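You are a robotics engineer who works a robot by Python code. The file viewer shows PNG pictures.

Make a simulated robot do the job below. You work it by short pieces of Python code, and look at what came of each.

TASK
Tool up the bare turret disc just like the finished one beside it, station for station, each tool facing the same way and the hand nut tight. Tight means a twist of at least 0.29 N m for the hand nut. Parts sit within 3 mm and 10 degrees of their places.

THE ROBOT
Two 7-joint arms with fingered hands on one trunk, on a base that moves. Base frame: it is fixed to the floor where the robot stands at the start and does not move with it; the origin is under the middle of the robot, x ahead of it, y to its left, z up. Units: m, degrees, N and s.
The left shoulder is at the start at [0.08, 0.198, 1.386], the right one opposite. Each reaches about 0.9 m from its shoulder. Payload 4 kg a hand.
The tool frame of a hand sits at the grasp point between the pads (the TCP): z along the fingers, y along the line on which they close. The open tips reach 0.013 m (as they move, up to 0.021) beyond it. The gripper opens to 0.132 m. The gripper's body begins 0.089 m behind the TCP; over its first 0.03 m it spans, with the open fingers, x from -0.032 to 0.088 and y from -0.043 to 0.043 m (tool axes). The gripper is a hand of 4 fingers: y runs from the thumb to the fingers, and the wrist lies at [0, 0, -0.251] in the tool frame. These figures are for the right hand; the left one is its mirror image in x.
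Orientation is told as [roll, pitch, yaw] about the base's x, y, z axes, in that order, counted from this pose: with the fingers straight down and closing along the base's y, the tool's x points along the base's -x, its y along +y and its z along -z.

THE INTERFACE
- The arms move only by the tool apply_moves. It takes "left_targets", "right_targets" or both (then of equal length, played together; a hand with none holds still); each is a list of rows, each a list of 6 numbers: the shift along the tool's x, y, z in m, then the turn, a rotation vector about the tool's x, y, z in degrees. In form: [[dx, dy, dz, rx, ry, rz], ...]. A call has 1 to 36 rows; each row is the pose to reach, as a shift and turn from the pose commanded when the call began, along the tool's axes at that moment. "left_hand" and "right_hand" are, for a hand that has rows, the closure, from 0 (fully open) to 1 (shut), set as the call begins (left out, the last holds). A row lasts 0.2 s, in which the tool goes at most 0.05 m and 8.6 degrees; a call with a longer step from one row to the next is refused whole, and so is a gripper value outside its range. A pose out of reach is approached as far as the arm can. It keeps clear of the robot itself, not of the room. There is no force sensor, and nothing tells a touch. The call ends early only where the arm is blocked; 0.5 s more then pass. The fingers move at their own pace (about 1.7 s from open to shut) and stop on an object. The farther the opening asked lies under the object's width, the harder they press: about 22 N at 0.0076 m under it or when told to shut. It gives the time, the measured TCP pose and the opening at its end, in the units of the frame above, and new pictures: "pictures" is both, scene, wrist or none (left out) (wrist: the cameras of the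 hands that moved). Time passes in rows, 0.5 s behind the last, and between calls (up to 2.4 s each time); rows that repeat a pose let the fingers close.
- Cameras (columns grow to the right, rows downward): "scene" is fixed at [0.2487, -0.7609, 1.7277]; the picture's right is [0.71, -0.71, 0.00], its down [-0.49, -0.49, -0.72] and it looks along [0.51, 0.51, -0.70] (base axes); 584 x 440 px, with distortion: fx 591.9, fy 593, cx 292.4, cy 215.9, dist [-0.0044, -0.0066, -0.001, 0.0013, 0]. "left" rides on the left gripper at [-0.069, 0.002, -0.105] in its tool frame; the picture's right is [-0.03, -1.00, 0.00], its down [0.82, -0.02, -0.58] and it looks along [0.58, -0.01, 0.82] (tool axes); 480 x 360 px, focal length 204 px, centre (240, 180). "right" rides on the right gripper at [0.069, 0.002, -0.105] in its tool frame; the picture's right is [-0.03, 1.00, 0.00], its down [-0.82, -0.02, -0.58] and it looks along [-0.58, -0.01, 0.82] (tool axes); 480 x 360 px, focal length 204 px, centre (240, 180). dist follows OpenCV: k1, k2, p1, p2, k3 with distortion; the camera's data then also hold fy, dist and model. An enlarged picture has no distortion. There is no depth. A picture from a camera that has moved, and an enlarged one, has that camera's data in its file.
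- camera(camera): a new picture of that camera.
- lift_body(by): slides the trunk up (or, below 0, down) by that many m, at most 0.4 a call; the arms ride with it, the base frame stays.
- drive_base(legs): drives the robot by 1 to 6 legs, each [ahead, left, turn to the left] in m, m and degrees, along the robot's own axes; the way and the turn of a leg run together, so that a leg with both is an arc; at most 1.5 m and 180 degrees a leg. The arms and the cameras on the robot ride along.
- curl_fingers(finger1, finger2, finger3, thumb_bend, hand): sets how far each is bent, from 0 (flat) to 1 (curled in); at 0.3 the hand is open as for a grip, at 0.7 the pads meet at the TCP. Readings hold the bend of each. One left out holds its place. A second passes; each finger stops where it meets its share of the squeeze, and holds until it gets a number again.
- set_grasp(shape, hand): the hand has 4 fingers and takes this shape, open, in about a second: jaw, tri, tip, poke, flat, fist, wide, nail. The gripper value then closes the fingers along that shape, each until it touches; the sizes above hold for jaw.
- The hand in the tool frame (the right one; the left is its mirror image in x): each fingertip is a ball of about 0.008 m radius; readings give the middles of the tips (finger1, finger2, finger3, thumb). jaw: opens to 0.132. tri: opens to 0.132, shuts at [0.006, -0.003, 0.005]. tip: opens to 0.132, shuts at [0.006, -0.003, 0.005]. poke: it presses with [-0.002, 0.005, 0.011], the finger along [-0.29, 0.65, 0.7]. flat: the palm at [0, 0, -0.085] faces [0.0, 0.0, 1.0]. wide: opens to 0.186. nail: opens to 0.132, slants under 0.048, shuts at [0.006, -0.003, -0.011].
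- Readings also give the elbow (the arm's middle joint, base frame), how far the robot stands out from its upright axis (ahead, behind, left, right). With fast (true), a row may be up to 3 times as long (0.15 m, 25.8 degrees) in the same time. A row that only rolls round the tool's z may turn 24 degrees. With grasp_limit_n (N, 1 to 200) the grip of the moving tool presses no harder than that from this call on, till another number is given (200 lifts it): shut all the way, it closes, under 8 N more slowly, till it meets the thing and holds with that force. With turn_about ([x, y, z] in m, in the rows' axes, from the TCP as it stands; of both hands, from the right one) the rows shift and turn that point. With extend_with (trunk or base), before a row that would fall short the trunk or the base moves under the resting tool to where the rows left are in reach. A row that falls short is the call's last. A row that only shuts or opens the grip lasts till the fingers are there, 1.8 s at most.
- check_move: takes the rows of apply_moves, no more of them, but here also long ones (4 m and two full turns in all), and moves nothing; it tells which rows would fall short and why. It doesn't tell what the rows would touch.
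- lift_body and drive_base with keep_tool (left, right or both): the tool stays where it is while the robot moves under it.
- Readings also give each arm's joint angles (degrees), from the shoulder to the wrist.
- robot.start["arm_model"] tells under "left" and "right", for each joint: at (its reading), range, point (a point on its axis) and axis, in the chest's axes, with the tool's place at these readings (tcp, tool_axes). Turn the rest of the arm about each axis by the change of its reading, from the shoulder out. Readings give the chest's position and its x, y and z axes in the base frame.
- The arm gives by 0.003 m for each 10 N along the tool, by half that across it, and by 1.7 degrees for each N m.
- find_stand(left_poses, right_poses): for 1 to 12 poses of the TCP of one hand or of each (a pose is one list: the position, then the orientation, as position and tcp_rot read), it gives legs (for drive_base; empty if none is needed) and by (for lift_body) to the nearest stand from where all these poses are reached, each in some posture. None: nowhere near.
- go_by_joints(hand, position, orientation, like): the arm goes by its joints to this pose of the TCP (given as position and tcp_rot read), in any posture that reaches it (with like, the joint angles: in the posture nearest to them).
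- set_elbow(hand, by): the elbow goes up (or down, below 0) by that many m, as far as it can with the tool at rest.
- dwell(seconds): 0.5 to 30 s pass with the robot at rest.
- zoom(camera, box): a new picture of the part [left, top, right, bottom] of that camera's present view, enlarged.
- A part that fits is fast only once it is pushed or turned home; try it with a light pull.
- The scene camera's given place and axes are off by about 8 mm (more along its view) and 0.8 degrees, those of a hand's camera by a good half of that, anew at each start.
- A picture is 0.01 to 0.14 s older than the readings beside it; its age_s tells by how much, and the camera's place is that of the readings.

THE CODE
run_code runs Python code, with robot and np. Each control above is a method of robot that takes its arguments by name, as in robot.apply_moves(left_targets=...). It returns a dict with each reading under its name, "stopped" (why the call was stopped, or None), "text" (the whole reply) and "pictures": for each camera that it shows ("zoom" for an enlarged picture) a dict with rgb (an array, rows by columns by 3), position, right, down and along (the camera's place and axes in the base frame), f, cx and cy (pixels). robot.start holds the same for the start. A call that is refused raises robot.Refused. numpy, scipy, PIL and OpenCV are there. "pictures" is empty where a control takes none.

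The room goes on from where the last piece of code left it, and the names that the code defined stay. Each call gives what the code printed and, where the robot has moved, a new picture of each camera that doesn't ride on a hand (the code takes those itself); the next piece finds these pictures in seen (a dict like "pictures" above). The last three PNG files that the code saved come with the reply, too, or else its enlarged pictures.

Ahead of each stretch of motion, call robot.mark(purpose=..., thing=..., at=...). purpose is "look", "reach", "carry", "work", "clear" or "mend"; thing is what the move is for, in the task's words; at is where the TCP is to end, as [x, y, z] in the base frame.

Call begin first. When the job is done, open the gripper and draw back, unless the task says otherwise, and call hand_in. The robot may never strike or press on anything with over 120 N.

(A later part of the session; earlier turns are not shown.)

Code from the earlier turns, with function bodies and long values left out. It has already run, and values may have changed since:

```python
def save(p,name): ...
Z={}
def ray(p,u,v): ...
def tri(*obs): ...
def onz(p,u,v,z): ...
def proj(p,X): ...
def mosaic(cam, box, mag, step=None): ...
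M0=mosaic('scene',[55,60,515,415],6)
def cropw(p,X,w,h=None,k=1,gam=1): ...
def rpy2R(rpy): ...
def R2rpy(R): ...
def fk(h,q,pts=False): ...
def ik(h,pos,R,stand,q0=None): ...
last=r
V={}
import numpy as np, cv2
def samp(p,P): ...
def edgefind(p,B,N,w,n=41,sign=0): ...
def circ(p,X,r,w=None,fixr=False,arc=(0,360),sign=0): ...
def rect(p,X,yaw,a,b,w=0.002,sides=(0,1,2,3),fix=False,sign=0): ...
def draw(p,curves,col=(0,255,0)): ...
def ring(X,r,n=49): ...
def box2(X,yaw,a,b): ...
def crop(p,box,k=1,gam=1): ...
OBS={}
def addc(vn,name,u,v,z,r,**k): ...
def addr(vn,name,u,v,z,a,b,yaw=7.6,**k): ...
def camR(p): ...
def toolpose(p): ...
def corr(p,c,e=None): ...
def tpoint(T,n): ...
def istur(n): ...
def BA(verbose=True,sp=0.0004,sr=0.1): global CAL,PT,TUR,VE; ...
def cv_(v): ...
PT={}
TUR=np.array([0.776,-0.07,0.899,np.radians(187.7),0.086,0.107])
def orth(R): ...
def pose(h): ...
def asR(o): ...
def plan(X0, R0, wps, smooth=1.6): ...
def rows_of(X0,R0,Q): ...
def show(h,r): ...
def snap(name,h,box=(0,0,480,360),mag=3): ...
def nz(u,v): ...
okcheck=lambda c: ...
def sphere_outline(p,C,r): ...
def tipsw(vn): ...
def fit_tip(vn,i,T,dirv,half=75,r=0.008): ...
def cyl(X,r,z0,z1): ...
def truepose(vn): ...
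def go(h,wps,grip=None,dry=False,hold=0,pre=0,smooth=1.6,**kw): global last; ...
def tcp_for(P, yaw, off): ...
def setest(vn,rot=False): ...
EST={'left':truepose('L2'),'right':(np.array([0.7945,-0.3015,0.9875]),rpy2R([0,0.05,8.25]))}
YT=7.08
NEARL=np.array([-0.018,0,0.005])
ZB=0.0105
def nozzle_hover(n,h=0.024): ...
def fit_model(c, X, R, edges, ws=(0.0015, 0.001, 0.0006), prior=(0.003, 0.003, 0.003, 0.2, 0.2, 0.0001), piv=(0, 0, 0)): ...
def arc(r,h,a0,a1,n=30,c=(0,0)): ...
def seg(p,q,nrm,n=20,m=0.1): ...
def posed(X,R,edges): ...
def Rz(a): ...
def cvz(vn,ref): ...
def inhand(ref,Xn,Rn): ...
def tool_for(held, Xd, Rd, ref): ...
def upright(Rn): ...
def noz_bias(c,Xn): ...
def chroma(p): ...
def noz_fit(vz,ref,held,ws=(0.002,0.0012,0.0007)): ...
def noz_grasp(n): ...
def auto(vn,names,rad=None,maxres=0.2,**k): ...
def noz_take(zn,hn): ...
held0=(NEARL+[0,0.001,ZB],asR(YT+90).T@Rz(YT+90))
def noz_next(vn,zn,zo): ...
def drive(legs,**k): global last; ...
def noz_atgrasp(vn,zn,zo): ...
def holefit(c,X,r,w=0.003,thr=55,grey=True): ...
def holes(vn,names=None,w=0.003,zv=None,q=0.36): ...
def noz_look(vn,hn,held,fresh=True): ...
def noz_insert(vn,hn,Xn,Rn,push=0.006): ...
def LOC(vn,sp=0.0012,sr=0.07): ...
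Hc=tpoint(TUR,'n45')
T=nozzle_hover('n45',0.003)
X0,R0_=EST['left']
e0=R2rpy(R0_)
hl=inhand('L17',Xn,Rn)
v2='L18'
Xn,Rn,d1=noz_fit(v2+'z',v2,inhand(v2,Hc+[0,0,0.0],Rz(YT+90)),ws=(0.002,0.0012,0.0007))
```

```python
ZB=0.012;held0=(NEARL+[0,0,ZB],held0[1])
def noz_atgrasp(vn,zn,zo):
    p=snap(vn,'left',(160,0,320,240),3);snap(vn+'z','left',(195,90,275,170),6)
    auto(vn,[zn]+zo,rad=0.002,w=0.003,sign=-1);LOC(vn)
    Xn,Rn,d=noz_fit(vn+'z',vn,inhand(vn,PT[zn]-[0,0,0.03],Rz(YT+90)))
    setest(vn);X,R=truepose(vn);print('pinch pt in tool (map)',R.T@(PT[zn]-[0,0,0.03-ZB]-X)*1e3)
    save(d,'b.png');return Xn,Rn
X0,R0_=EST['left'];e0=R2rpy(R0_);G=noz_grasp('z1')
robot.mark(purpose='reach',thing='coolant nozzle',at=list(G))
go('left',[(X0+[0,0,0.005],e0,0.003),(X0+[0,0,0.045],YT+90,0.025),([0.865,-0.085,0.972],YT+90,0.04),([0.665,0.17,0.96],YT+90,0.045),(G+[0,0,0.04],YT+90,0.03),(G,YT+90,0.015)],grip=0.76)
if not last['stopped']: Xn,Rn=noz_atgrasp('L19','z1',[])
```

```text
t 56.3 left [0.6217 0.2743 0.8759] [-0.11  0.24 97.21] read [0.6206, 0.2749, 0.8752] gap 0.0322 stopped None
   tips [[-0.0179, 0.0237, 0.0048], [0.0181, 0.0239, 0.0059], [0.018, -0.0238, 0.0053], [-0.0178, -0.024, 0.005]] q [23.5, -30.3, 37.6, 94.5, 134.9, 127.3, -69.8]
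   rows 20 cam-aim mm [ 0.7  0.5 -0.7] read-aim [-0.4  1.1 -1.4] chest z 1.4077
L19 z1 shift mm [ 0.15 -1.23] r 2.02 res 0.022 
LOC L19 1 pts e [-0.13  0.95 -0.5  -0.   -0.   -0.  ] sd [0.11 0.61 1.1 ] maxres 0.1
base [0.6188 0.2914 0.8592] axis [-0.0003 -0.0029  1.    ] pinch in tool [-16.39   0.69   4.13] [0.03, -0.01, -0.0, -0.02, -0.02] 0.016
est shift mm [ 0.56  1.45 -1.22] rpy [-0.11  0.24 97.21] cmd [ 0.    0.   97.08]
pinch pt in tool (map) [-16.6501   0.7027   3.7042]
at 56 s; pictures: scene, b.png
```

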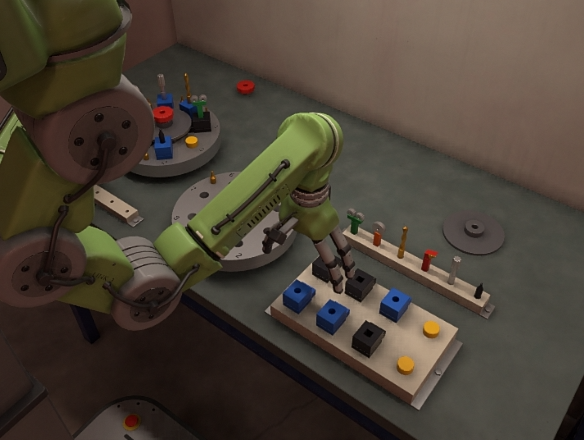

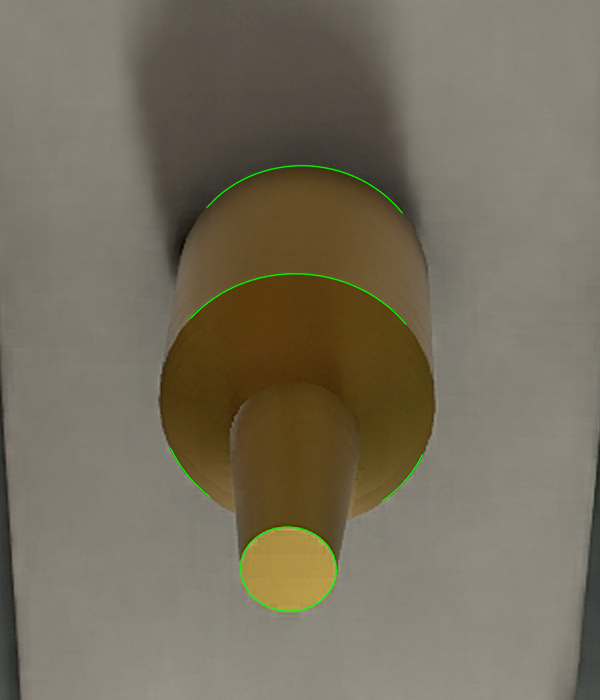

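```python
EST['left']=(EST['left'][0]+[0,0,0.0005],EST['left'][1])
noz_take('z1','n12')
if not last['stopped']: Xn,Rn=noz_look('L20','n12',held0)
```

```text
t 57.6 left [0.6213 0.2733 0.8776] [-0.14  0.16 97.13] read [0.6205, 0.2731, 0.8772] gap 0.0055 stopped None
   tips [[-0.0179, 0.0161, 0.0053], [0.0183, 0.0087, 0.0048], [0.0172, -0.0091, 0.0048], [-0.0183, -0.0117, 0.006]] q [23.2, -30.6, 37.8, 94.9, 134.7, 127.6, -69.7]
   rows 4 cam-aim mm [ 0.3 -0.4  1. ] read-aim [-0.5 -0.7  0.6] chest z 1.4077
t 59.5 left [0.6296 0.2017 0.963 ] [-0.05 -0.14 97.2 ] read [0.6287, 0.2028, 0.9631] gap 0.0047 stopped stopped in row 8 (right hand): the arm was blocked; the commanded pose is now the measured one
   tips [[-0.0181, 0.0132, 0.004], [0.0179, 0.0052, 0.0037], [0.018, -0.0049, 0.0044], [-0.0188, -0.0092, 0.0051]] q [8.3, -41.0, 54.0, 100.8, 118.0, 150.1, -71.3]
   rows 16 cam-aim mm [-51.4 335.6  28.5] read-aim [-52.3 336.8  28.6] chest z 1.4077
time: 59.5
left_position: [0.6287, 0.2028, 0.9631]
left_tcp_rot: [-0.2, -0.2, 97.2]
left_finger_gap: 0.0047
left_shape: tri
left_bend: [0.67, 0.72, 0.72, 0.68]
left_fingertips: [[-0.0181, 0.0132, 0.004], [0.0179, 0.0052, 0.0037], [0.018, -0.0049, 0.0044], [-0.0188, -0.0092, 0.0051]]
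left_joint angles: [8.3, -41.0, 54.0, 100.8, 118.0, 150.1, -71.3]
left_elbow: [0.3479, 0.1163, 1.1219]
right_position: [0.7282, -0.3108, 0.9875]
right_tcp_rot: [0.0, 0.1, 8.3]
right_finger_gap: 0.1317
right_shape: jaw
right_bend: [0.3, 0.3, 0.3, 0.3]
right_fingertips: [[0.0185, 0.0744, 0.0048], [-0.0185, 0.0738, 0.0056], [-0.0182, -0.0744, 0.0039], [0.018, -0.0741, 0.0054]]
right_joint angles: [17.8, -36.4, 60.9, 92.2, 110.3, 159.0, 2.5]
right_elbow: [0.4448, -0.2613, 1.1345]
left joints allow a turn about the tool's z of: [10.0, -250.0]
trunk travel left (down, up): [-0.817, 0.023]
robot x, y, heading: [0.3327, -0.0788, 8.2]
stands out: [0.407, 0.275, 0.33, 0.369]
chest position: [0.3339, -0.0794, 1.4077]
chest axes: [[0.9896, 0.1436, -0.001], [-0.1436, 0.9896, -0.0002], [0.001, 0.0004, 1.0]]
stopped in row 8 (right hand): the arm was blocked; the commanded pose is now the measured one
at 60 s; pictures: scene
```

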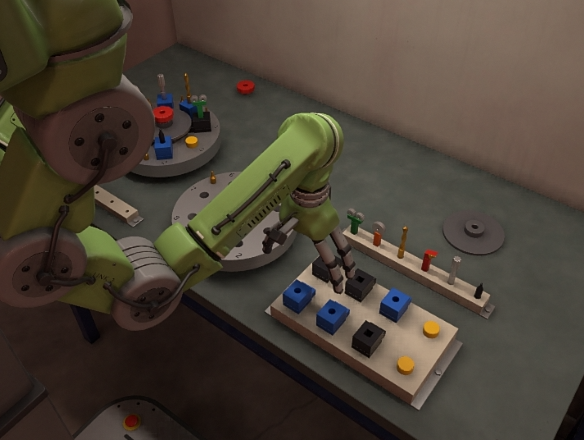

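```python
a=robot.camera(camera='left')['pictures']['left'];b=robot.camera(camera='right')['pictures']['right']
save(np.hstack([crop(a,[0,0,480,360],1.5,0.7)['rgb'],crop(b,[0,0,480,360],1.5,0.7)['rgb']]),'a.png')
print(pose('left')[0],R2rpy(pose('left')[1]),pose('right')[0],R2rpy(pose('right')[1]))
X,R=pose('left');EST['left']=((X+np.array(last['left_position']))/2,rpy2R([-0.1,-0.15,97.2]))
T=nozzle_hover('n12',0.018)
go('left',[(T+[-0.005,0.03,0.03],YT+90,0.035),(T+[0,0,0.008],YT+90,0.025),(T,YT+90,0.01)],dry=True)
print(robot.check_move(right_targets=[[0,0,0,0,0,0]])['text'])
```

```text
[0.6296 0.2017 0.963 ] [-0.0485 -0.143  97.2007] [ 0.7277 -0.3122  0.9874] [-0.0352  0.0367  8.302 ]
13 rows every row is in reach
left fingertips at the last pose, as now bent (base frame): [[0.668, -0.117, 0.929], [0.681, -0.152, 0.929], [0.691, -0.151, 0.929], [0.69, -0.113, 0.928]]
every row is in reach
right fingertips at the last pose, as now bent (base frame): [[0.699, -0.241, 0.983], [0.734, -0.236, 0.983], [0.756, -0.382, 0.983], [0.72, -0.387, 0.983]]
at 60 s; pictures: scene, a.png
```

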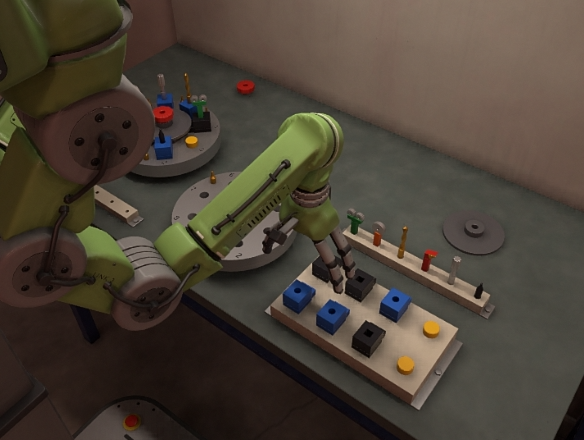

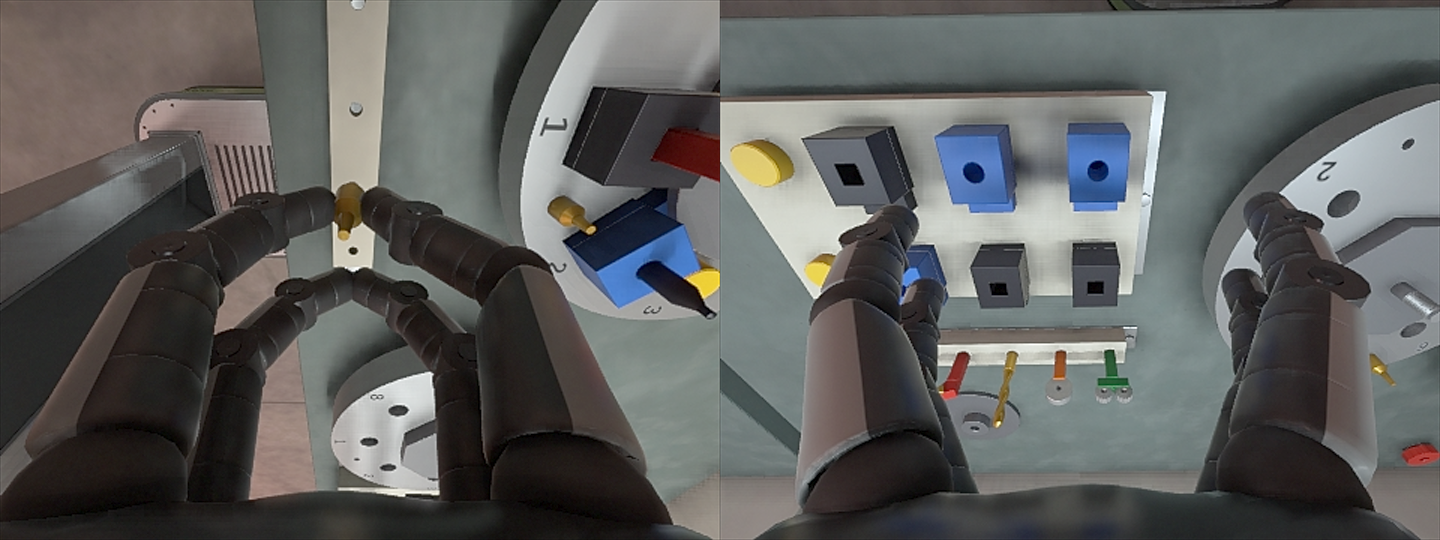

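```python
snap('R2','right',(0,30,480,320),3)
robot.mark(purpose='carry',thing='coolant nozzle',at=list(nozzle_hover('n12',0)))
go('left',[(T+[-0.005,0.03,0.03],YT+90,0.035),(T+[0,0,0.008],YT+90,0.025),(T,YT+90,0.01)],smooth=2.2)
if not last['stopped']: Xn,Rn=noz_look('L20','n12',held0)
```

```text
t 63.3 left [ 0.6826 -0.1333  0.9324] [-0.24 -0.31 97.17] read [0.6829, -0.1337, 0.9342] gap 0.0047 stopped None
   tips [[-0.0179, 0.0132, 0.0053], [0.0172, 0.0063, 0.0038], [0.018, -0.0059, 0.0046], [-0.0195, -0.0103, 0.0049]] q [-49.7, -1.3, 26.6, 87.0, 120.2, 147.1, -10.9]
   rows 14 cam-aim mm [ 1.6  0.7 -2.1] read-aim [ 1.9  0.3 -0.3] chest z 1.4074
L20 h1(-0.4,-0.1|1.00) xh2(-2.4,2.6|0.17) xh3(-0.8,0.1|0.22) h4(-0.9,-0.1|0.99)
L20 n12(-0.4,0.1|0.39)
LOC L20 3 pts e [0.43 0.1  0.45 0.   0.01 0.05] sd [0.08 0.08 0.22] maxres 0.4
est shift mm [ 2.03  0.8  -1.65] rpy [-0.24 -0.32 97.22] cmd [ 0.    0.   97.08]
base [ 0.6796 -0.1161  0.9161] axis [-0.0348 -0.0538  0.9979] pinch in tool [-16.74   1.7    4.87] [-0.0, 0.0, 0.0, -0.01, 0.02] 0.02
pin-hole [1.2895 0.6305 5.1125]
at 63 s; pictures: scene, b.png
```

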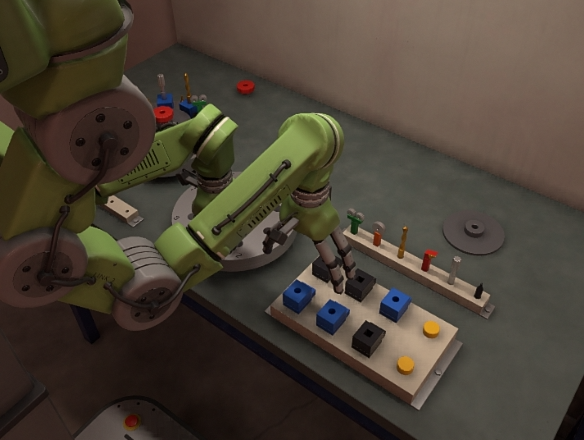

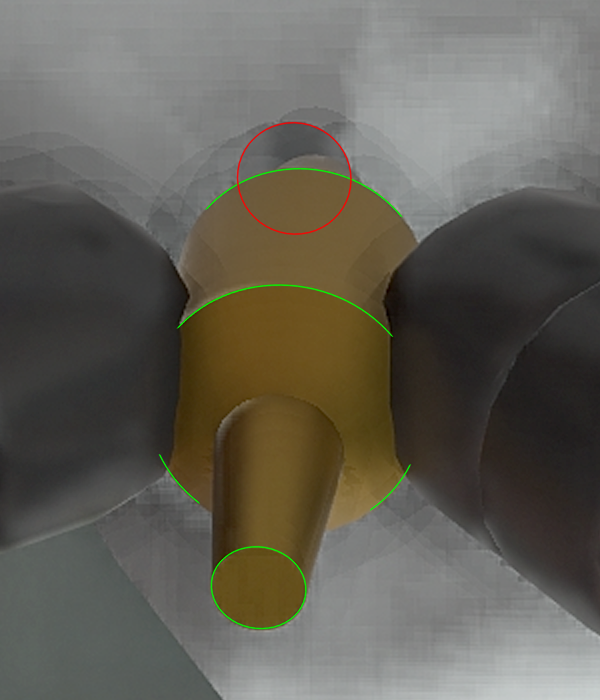

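```python
hl=inhand('L20',Xn,Rn);Hc=tpoint(TUR,'n12')
go('left',[(*tool_for(hl,Hc+[0,0,0.0155],upright(Rn),'L20'),0.003,3)],smooth=0.8)
Xn,Rn=noz_look('L21','n12',hl)
```

```text
t 64.2 left [ 0.6847 -0.1315  0.933 ] [ 2.06  2.89 97.32] read [0.6835, -0.1334, 0.9323] gap 0.0047 stopped None
   tips [[-0.0179, 0.0132, 0.0053], [0.0172, 0.0063, 0.0038], [0.018, -0.0059, 0.0046], [-0.0195, -0.0103, 0.0049]] q [-47.1, -1.3, 25.5, 88.2, 125.1, 146.0, -11.0]
   rows 3 cam-aim mm [2.  0.7 0.4] read-aim [ 0.8 -1.1 -0.3] chest z 1.4074
L21 h1(1.1,0.1|0.97) xh2(-1.6,2.8|0.17) xh3(1.7,-0.1|0.26) h4(1.6,0.1|0.97)
L21 n12(1.1,-0.1|0.34)
LOC L21 3 pts e [-1.09 -0.17 -0.42 -0.   -0.01 -0.04] sd [0.09 0.08 0.22] maxres 0.4
est shift mm [0.9  0.57 0.02] rpy [ 2.05  2.89 97.28] cmd [ 2.36  2.81 97.14]
base [ 0.6797 -0.1157  0.9149] axis [-0.0015  0.006   1.    ] pinch in tool [-16.7    1.71   4.95] [0.01, 0.01, -0.0, -0.01, -0.0] 0.021
pin-hole [0.9416 0.3475 3.8304]
at 64 s; pictures: scene, b.png
```

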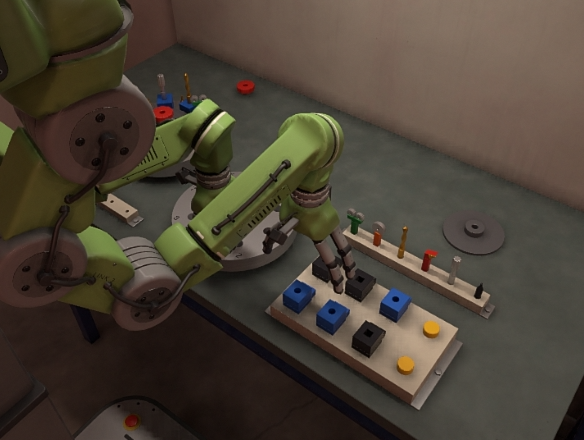

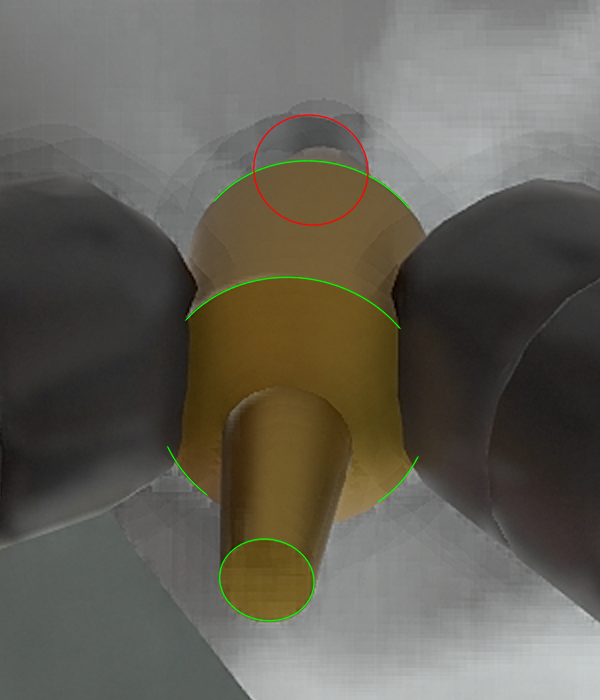

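```python
noz_insert('L21','n12',Xn,Rn,push=0.007)
```

```text
t 65.6 left [ 0.6838 -0.1322  0.9147] [ 2.02  1.96 97.34] read [0.6831, -0.1339, 0.9162] gap 0.0051 stopped None
   tips [[-0.0176, 0.0128, 0.0039], [0.0182, 0.0051, 0.0046], [0.0188, -0.0045, 0.0038], [-0.0191, -0.0094, 0.004]] q [-47.6, -0.1, 22.2, 87.6, 128.0, 141.3, -7.4]
   rows 6 cam-aim mm [1.1 0.  4.6] read-aim [ 0.4 -1.7  6. ] chest z 1.4073
L21s h1(0.8,0.0|1.00) xh3(0.8,0.3|0.36) h4(0.6,0.3|0.52)
LOC L21s 2 pts e [-0.84 -0.02  0.16 -0.   -0.   -0.05] sd [0.09 0.07 0.24] maxres 0.3
base [ 0.6788 -0.1163  0.8994] axis [0.0004 0.0019 1.    ] pinch in tool [-16.46   2.01   3.04] [-0.01, 0.08, -0.01, -0.01, -0.01] 0.024
base-hole [ 0.0138 -0.1523 -0.18  ] [0.0002 0.     0.0047]
at 66 s; pictures: scene, b.png
```

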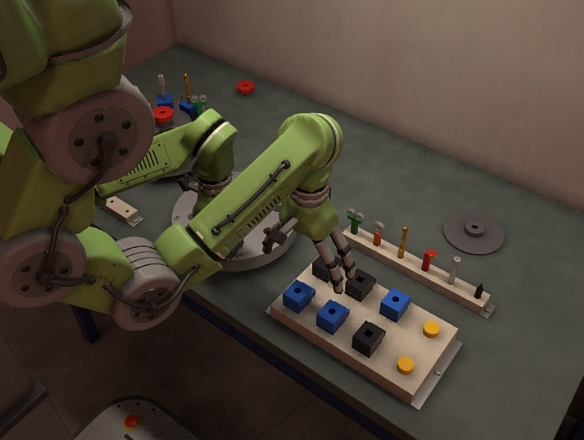

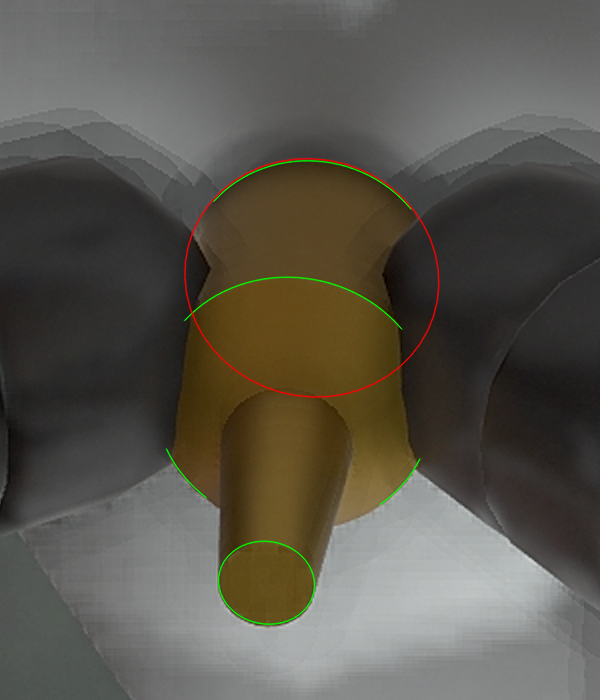

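```python
X0,R0_=EST['left'];e0=R2rpy(R0_)
robot.mark(purpose='clear',thing='coolant nozzle',at=[0.655,0.19,0.995])
go('left',[(X0+[0,0,0.006],e0,0.003),(X0+[0,0,0.048],YT+90,0.022),([0.675,-0.08,0.985],YT+90,0.035),([0.655,0.19,0.995],YT+90,0.035)],grip=0.76,smooth=2)
snap('R3','right',(0,30,480,320),3)
snap('L22','left',(0,0,480,330),3)
for vn in('R2','R3'):
    holes(vn);auto(vn,['b1','b2','k1','k2','k3'],w=0.003)
holes('L22')
BA(1)
save(crop(V['R3'],[0,0,1440,870],1,0.8),'a.png');save(crop(V['L22'],[0,0,1440,990],1,0.8),'b.png')
```

```text
t 71.0 left [0.6558 0.1874 0.9952] [-0.08 -0.23 97.5 ] read [0.6554, 0.1878, 0.9957] gap 0.0322 stopped None
   tips [[-0.0179, 0.0236, 0.0049], [0.0184, 0.0233, 0.0052], [0.0183, -0.0229, 0.0043], [-0.0192, -0.0243, 0.0048]] q [3.8, -43.5, 67.6, 91.7, 113.0, 155.7, -71.5]
   rows 16 cam-aim mm [ 0.8 -2.6  0.2] read-aim [ 0.4 -2.2  0.7] chest z 1.4075
R2 h2(-0.0,-0.1|0.93) h6(0.4,0.5|0.74)
R2 b1 shift mm [ 0.05 -0.95] r 6.33 res 0.04 
R2 b2 shift mm [ 0.15 -1.52] r 6.34 res 0.039 
R2 k1 shift mm [ 0.78 -0.82] r 6.19 res 0.029 
R2 k2 shift mm [ 1.02 -1.41] r 6.21 res 0.02 
R2 k3 shift mm [ 0.11 -2.14] r 6.53 res 0.067 
R3 h2(-0.0,-0.6|0.94) h6(0.4,0.0|0.78)
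R3 b1 shift mm [ 0.03 -1.5 ] r 6.32 res 0.042 
R3 b2 shift mm [ 0.11 -1.98] r 6.31 res 0.048 
R3 k1 shift mm [ 0.71 -1.43] r 6.22 res 0.032 
R3 k2 shift mm [ 0.93 -1.84] r 6.2 res 0.039 
R3 k3 shift mm [ 0.1  -2.48] r 6.51 res 0.078 
L22 h1(1.8,-1.1|0.47) h2(2.0,-1.3|0.38) xh3(2.1,-0.9|0.31) xh4(2.2,-1.1|0.17) h7(1.9,-1.1|0.70) h8(1.8,-1.1|0.52)
scene [ -4.71  -5.63 -25.49  -0.07   0.03   0.52] +- [1.48 1.52 1.34 0.07 0.07 0.05]
left [ 3.32  2.29  3.18  0.27 -0.04 -0.05] +- [0.16 0.15 0.17 0.05 0.05 0.04]
right [-0.91 -1.81 -3.61 -0.24  0.06  0.66] +- [0.23 0.23 0.2  0.07 0.06 0.05]
turret [ 0.7738 -0.0625  0.8997] 187.09 [0.0881 0.1091] +- [0.19 0.21 0.26]
  b1 [ 0.7127 -0.3021  0.9088] [0.28 0.33 0.33]
  b2 [ 0.722  -0.3766  0.9088] [0.33 0.38 0.35]
  b3 [ 0.8205 -0.4401  0.9089] [0.43 0.45 0.36]
  k1 [ 0.8021 -0.291   0.9089] [0.32 0.33 0.36]
  k2 [ 0.8114 -0.3655  0.9089] [0.37 0.38 0.36]
  k3 [ 0.7309 -0.4512  0.9088] [0.38 0.45 0.36]
  z1 [0.6189 0.2915 0.8898] [0.33 0.38 0.34]
  z2 [0.6251 0.2417 0.8898] [0.3  0.34 0.34]
  z3 [0.6312 0.1921 0.8898] [0.27 0.31 0.34]
  z4 [0.6374 0.1425 0.8898] [0.25 0.28 0.32]
rms 0.27 bad []
at 71 s; pictures: scene, a.png, b.png
```

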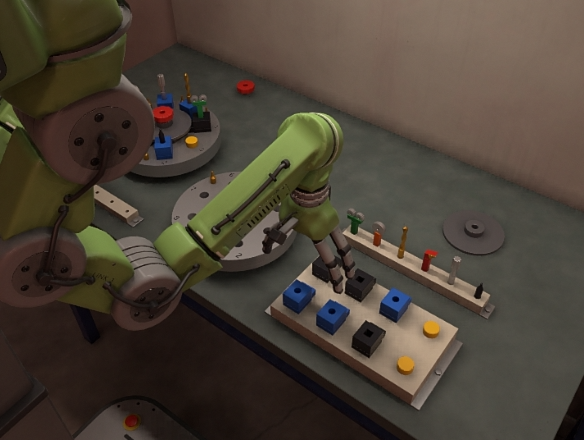

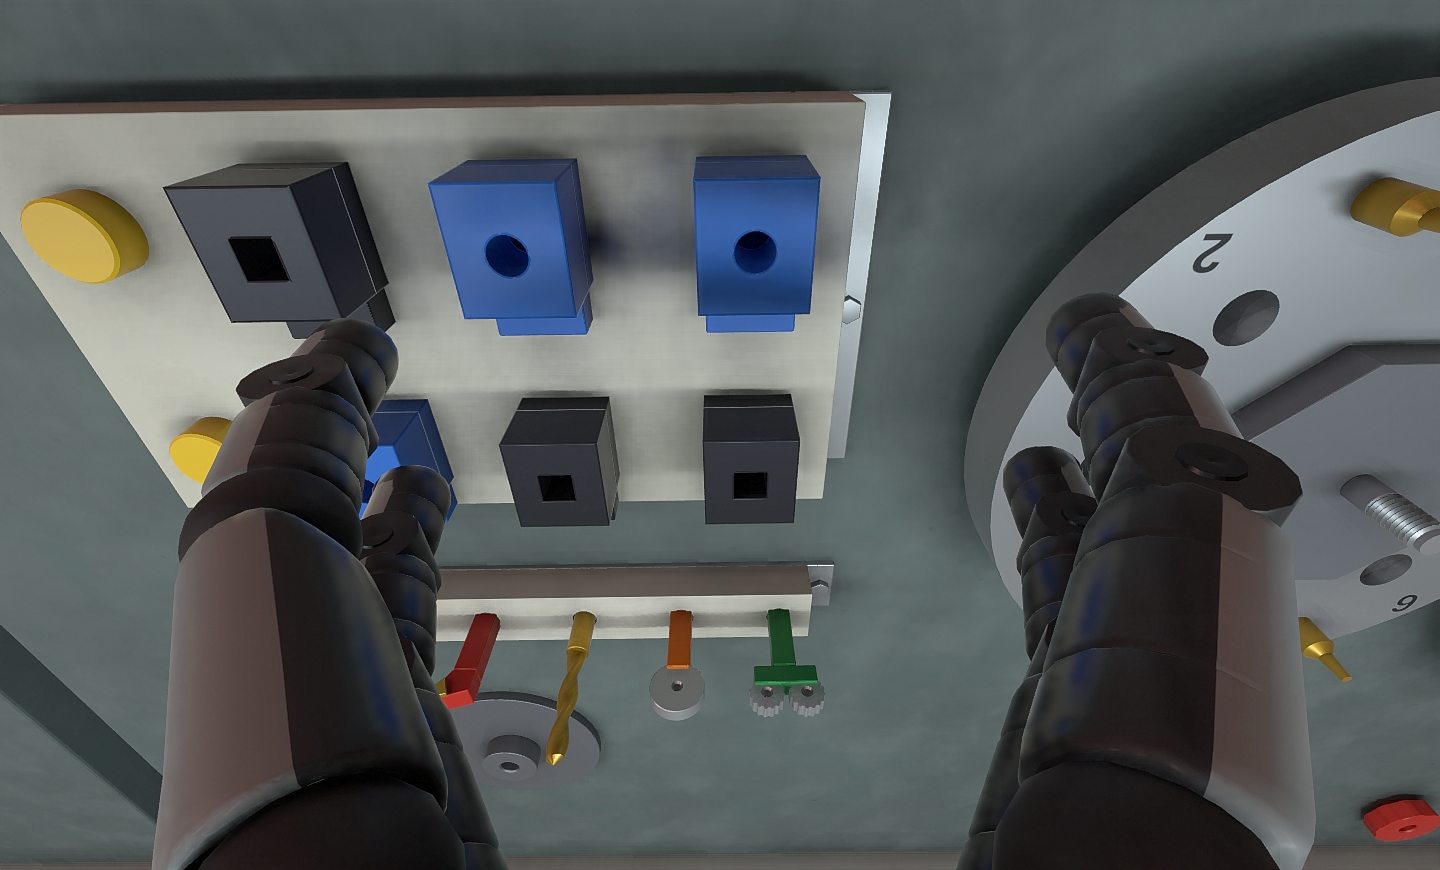

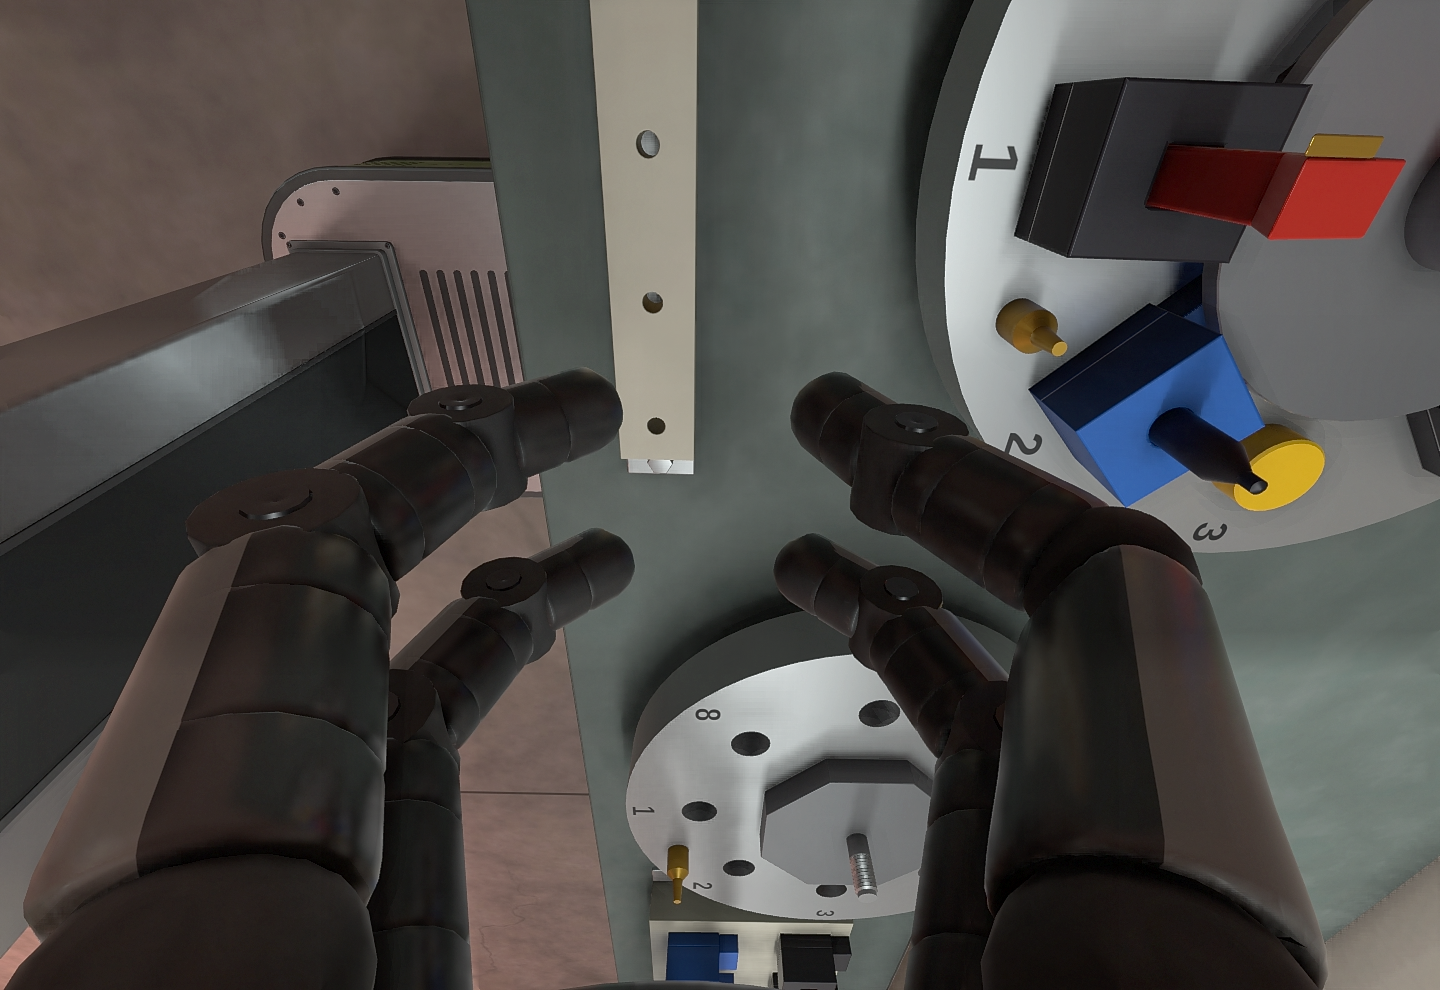

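```python
Sc=cv_('S');R1=cv_('R1');R3=cv_('R3');L1=cv_('L1');L22=cv_('L22')
def topc(c,u,v,z,r,**k):
    X,rr,res=circ(c,onz(c,u,v,z),r,**k);return proj(c,X),rr,res
sp1=proj(M0,onz(Z['tray'],465,242,0.877));sp2=proj(M0,onz(Z['tray'],397,336,0.877))
print('tray top',tri((R3,864,101),(Sc,*proj(M0,onz(Z['tray'],46,183,0.877)))),tri((R3,822,497.5),(R1,834,461)))
print('p2',tri((R3,67,240),(Sc,*sp2)));print('p1',tri((R1,111,399),(Sc,*sp1)))
A=cropw(Sc,[0.742,-0.524,0.88],150,150,4,0.8);B=crop(R3,[10,170,160,320],4,0.8)
save(np.hstack([A['rgb'][:600,:600],B['rgb'][:600,:600]]),'a.png')
print('stud top',tri((L1,966,599),(Sc,*proj(M0,onz(Z['bare'],286.5,138,0.93))),(L22,867,894)))
print('stud base',tri((L1,941,540),(Sc,*proj(M0,onz(Z['bare'],290.5,181,0.93)))))
print('hub corner',tri((L1,913.5,418),(Sc,*proj(M0,onz(Z['bare'],384,146,0.93)))))
print('toe',tri((R1,697,216.5),(R3,707,331.5)),tri((R1,803,215),(R3,794,330.5)))
print('body',tri((R1,686,163),(R3,699,315)),tri((R1,823,161),(R3,811,313.5)),'base',tri((R1,696,321),(R3,705,395)))
```

```text
tray top (array([ 0.6726, -0.2719,  0.875 ]), [0.0002, 0.0002]) (array([ 0.8335, -0.2508,  0.8736]), [0.0003, 0.0003])
p2 (array([ 0.739 , -0.5258,  0.8883]), [0.0004, 0.0004])
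p1 (array([ 0.829 , -0.5146,  0.8875]), [0.0004, 0.0004])
stud top (array([ 0.7739, -0.0618,  0.9446]), [0.0003, 0.0007, 0.0008])
stud base (array([ 0.7741, -0.0622,  0.9146]), [0.0002, 0.0002])
hub corner (array([ 0.8274, -0.0521,  0.8984]), [0.0167, 0.0167])
toe (array([ 0.7492, -0.3135,  0.8881]), [0.0001, 0.0001]) (array([ 0.7453, -0.2821,  0.8883]), [0.0001, 0.0001])
body (array([ 0.7344, -0.3173,  0.9088]), [0.0, 0.0]) (array([ 0.73  , -0.2818,  0.9088]), [0.0003, 0.0003]) base (array([ 0.7838, -0.3111,  0.8743]), [0.0001, 0.0001])
at 71 s; pictures: a.png
```

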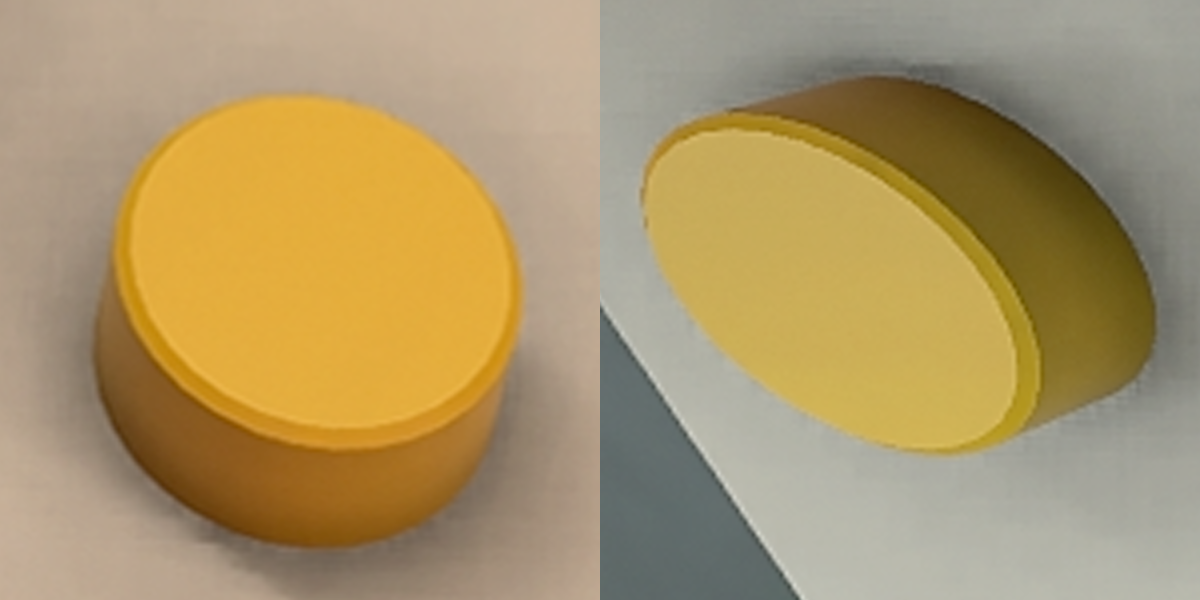

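```python
ZTRAY=PT['b1'][2]-0.034;print(ZTRAY)
grid=(PT['k3']-PT['b2']);print(grid,PT['b2']-PT['b1'])
PT['p2']=PT['k3']+grid;PT['p2'][2]=ZTRAY+0.014;PT['p1']=PT['b3']+grid;PT['p1'][2]=ZTRAY+0.014
print(PT['p1'],PT['p2'])
cur=lambda P:[ring(P,0.013),ring(P-[0,0,0.001],0.014),ring(P-[0,0,0.014],0.014)]
save(np.hstack([draw(A,cur(PT['p2']))['rgb'][:600,:600],draw(B,cur(PT['p2']))['rgb'][:600,:600]]),'a.png')
print(circ(R3,PT['p2'],0.013,w=0.0006),circ(Sc,PT['p2'],0.013,w=0.0006),circ(R1,PT['p1'],0.013,w=0.0006))
EST['right']=(truepose('R3')[0],rpy2R([0,0.05,8.3]));print(EST['right'][0],R2rpy(truepose('R3')[1]))
```

```text
0.8748340102374845
[ 0.009  -0.0746 -0.    ] [ 0.0093 -0.0745  0.    ]
[ 0.8294 -0.5146  0.8888] [ 0.7399 -0.5257  0.8888]
(array([ 0.7404, -0.5254,  0.8888]), np.float64(0.012976574600846827), np.float64(7.383167494735775e-05)) (array([ 0.7404, -0.5255,  0.8888]), np.float64(0.013113032070905679), np.float64(8.444590039608338e-05)) (array([ 0.8298, -0.5143,  0.8888]), np.float64(0.013010254752030272), np.float64(6.336098595459546e-05))
[ 0.728  -0.3113  0.9867] [-0.0159  0.0488  8.3004]
at 71 s; pictures: a.png
```

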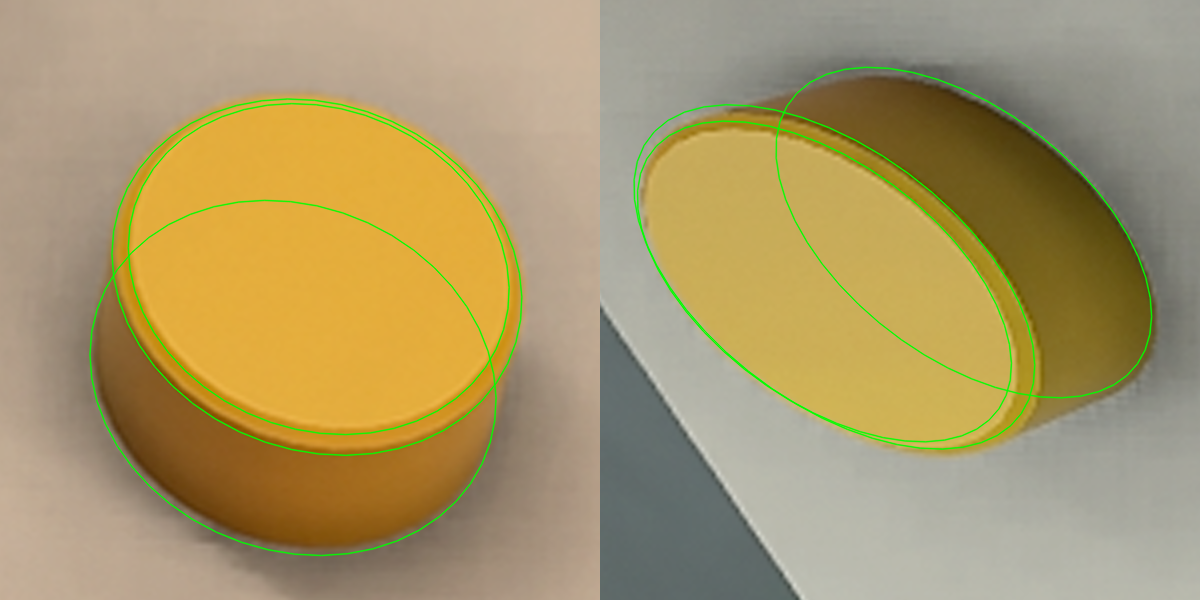

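```python
PT['p2']=np.array([0.7404,-0.5255,0.8888]);PT['p1']=np.array([0.8298,-0.5143,0.8888])
def onplane_tool(vn,u,v,x):
    c=cv_(vn);X,R=truepose(vn);o,d=ray(c,u,v);o=R.T@(o-X);d=R.T@d;return ((o+d*(x-o[0])/d[0])*1e3).round(1)
for nm,uv in dict(dipL=(458,218),dipL_out=(409,226),pipL=(277,322),pipL_out=(186,345),dipR=(920,242),dipR_out=(972,243)).items(): print(nm,onplane_tool('L2',*uv,-0.028 if 'dip' in nm else -0.030))
for nm,uv in dict(dipL=(238,350),dipL_out=(178,372),pipL=(156,464),pipL_out=(48,490)).items(): print('open',nm,onplane_tool('L1',*uv,-0.028 if 'dip' in nm else -0.030))
NEARR=np.array([0.018,0,0.005]);PB=0.011
def gap2c(g): return 1-g/0.132
def plug_grasp(n,yaw): return tcp_for(PT[n]-[0,0,0.014-PB],yaw,NEARR)
G=plug_grasp('p1',YT-90);print(G)
go('right',[(G+[-0.01,0.02,0.07],YT-85,0.04),(G+[0,0,0.035],YT-90,0.03),(G,YT-90,0.015)],dry=True)
```

```text
dipL [-28.   38.6 -13.2]
dipL_out [-28.   44.7 -16.7]
pipL [-30.   45.3 -47.8]
pipL_out [-30.   51.6 -52.5]
dipR [-28.  -32.4 -18.1]
dipR_out [-28.  -40.3 -18. ]
open dipL [-28.   68.3 -19.7]
open dipL_out [-28.   71.4 -27.4]
open pipL [-30.   54.6 -52.4]
open pipL_out [-30.   61.2 -57.1]
[ 0.832  -0.5322  0.8908]
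16 rows every row is in reach
right fingertips at the last pose, as now bent (base frame): [[0.902, -0.505, 0.887], [0.907, -0.541, 0.887], [0.76, -0.559, 0.887], [0.755, -0.524, 0.887]]
at 71 s; pictures: scene
```

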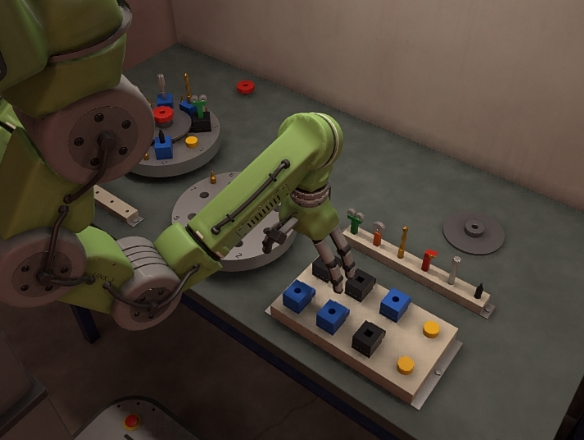

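```python
robot.mark(purpose='reach',thing='blanking plug',at=list(G))
go('right',[(G+[-0.01,0.02,0.07],YT-85,0.04),(G+[0,0,0.035],YT-90,0.03),(G+[0,0,0.001],YT-90,0.015)],grip=gap2c(0.046))
snap('R4','right',(0,0,480,330),3)
c=cv_('R4')
save(draw(crop(c,[0,0,1440,990],1,0.8),cur(PT['p1'])+[ring(PT['b3'],0.0063),box2(PT['k3'],YT,0.0062,0.0062)]),'a.png')
```

```text
t 75.4 right [ 0.8314 -0.5317  0.8924] [ -0.11  -0.15 -82.7 ] read [0.8305, -0.5332, 0.892] gap 0.0451 stopped None
   tips [[0.0182, 0.0298, 0.0048], [-0.0172, 0.0295, 0.0052], [-0.0174, -0.0306, 0.0052], [0.0192, -0.0311, 0.0051]] q [42.8, 21.1, 5.3, 75.7, 134.2, 127.8, 92.5]
   rows 16 cam-aim mm [-0.6  0.5  0.6] read-aim [-1.5 -1.   0.2] chest z 1.4062
at 75 s; pictures: scene, a.png
```

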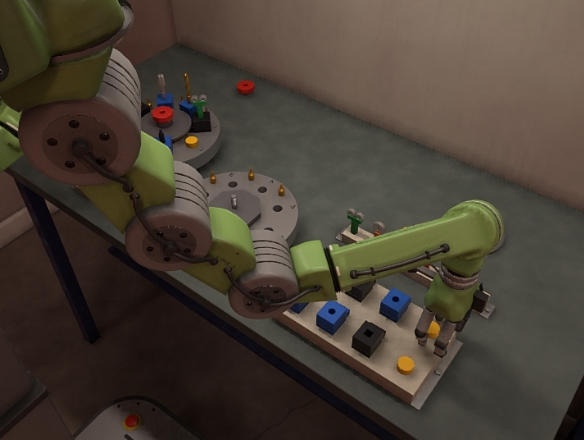

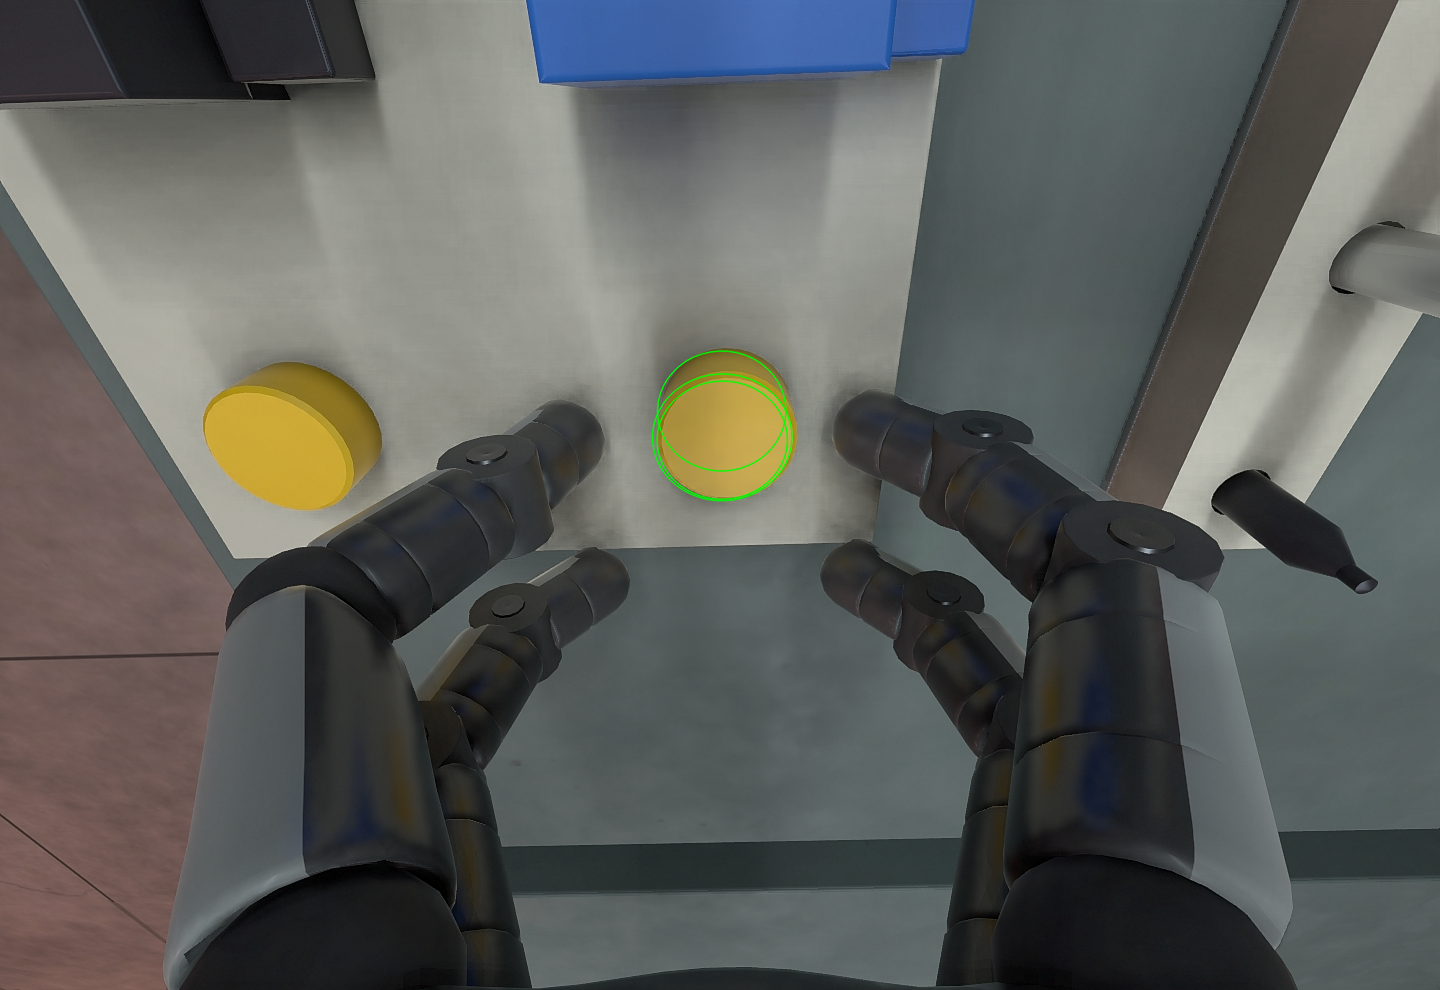

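```python
PLUG=[arc(0.013,0.014,0,360,60),arc(0.014,0.013,-70,70),arc(0.014,0,-55,55)]
def plug_fit(c,X0,R0,ws=(0.0015,0.0007,0.0004),first=True):
    cc=chroma(c);cc['rgb']=np.concatenate([cc['rgb'][...,:2],c['rgb'].astype(np.float32).sum(2,keepdims=True)/3*1.0],2)
    X,R=X0,R0
    if first: X,R,_,_=fit_model(cc,X,R,[arc(0.014,0,-55,55),arc(0.0135,0.0135,125,235)],ws=(0.003,0.0015),prior=(0.003,0.003,0.0003,0.003,0.003,1e-4))
    return fit_model(cc,X,R,PLUG,ws=ws[1:],piv=(0,0,PB),prior=(0.002,0.002,0.002,0.1,0.1,1e-4))
snap('R4z','right',(205,100,285,180),6)
c=cv_('R4');
X2,rr,res=circ(c,PT['p1'],0.013,w=0.0009);X2,rr,res=circ(c,X2,0.013,w=0.0005);OBS['R4','p1']=proj(c,X2);print(X2-PT['p1'],rr,res)
X2,rr,res=circ(c,PT['p2'],0.013,w=0.0009);X2,rr,res=circ(c,X2,0.013,w=0.0005);OBS['R4','p2']=proj(c,X2);print(X2-PT['p2'],rr,res)
LOC('R4');setest('R4')
c=cvz('R4z','R4');Xn,Rn,rs,e=plug_fit(c,PT['p1']-[0,0,0.014],Rz(YT+90));X,R=truepose('R4')
print(Xn,Rn[:,2],rs,e,'pinch in tool',R.T@(Xn+Rn[:,2]*PB-X)*1e3)
save(draw(crop(c,[0,0,480,480],2,0.8),posed(Xn,Rn,PLUG)),'a.png')
```

```text
[0.001  0.0006 0.    ] 0.013092112003638953 3.795438567734353e-05
[0.0006 0.0008 0.    ] 0.01301397069289956 5.9982637674143316e-05
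LOC R4 2 pts e [-0.89 -0.92 -0.49 -0.    0.02  0.06] sd [0.09 0.13 0.19] maxres 0.8
est shift mm [-1.49 -0.46  0.09] rpy [ -0.14  -0.15 -82.64] cmd [  0.     0.   -82.92]
[ 0.8298 -0.5141  0.876 ] [-0.0025  0.0071  1.    ] [0.01, -0.01, 0.01] 0.036 pinch in tool [18.5758  1.6165  4.7957]
at 75 s; pictures: a.png
```

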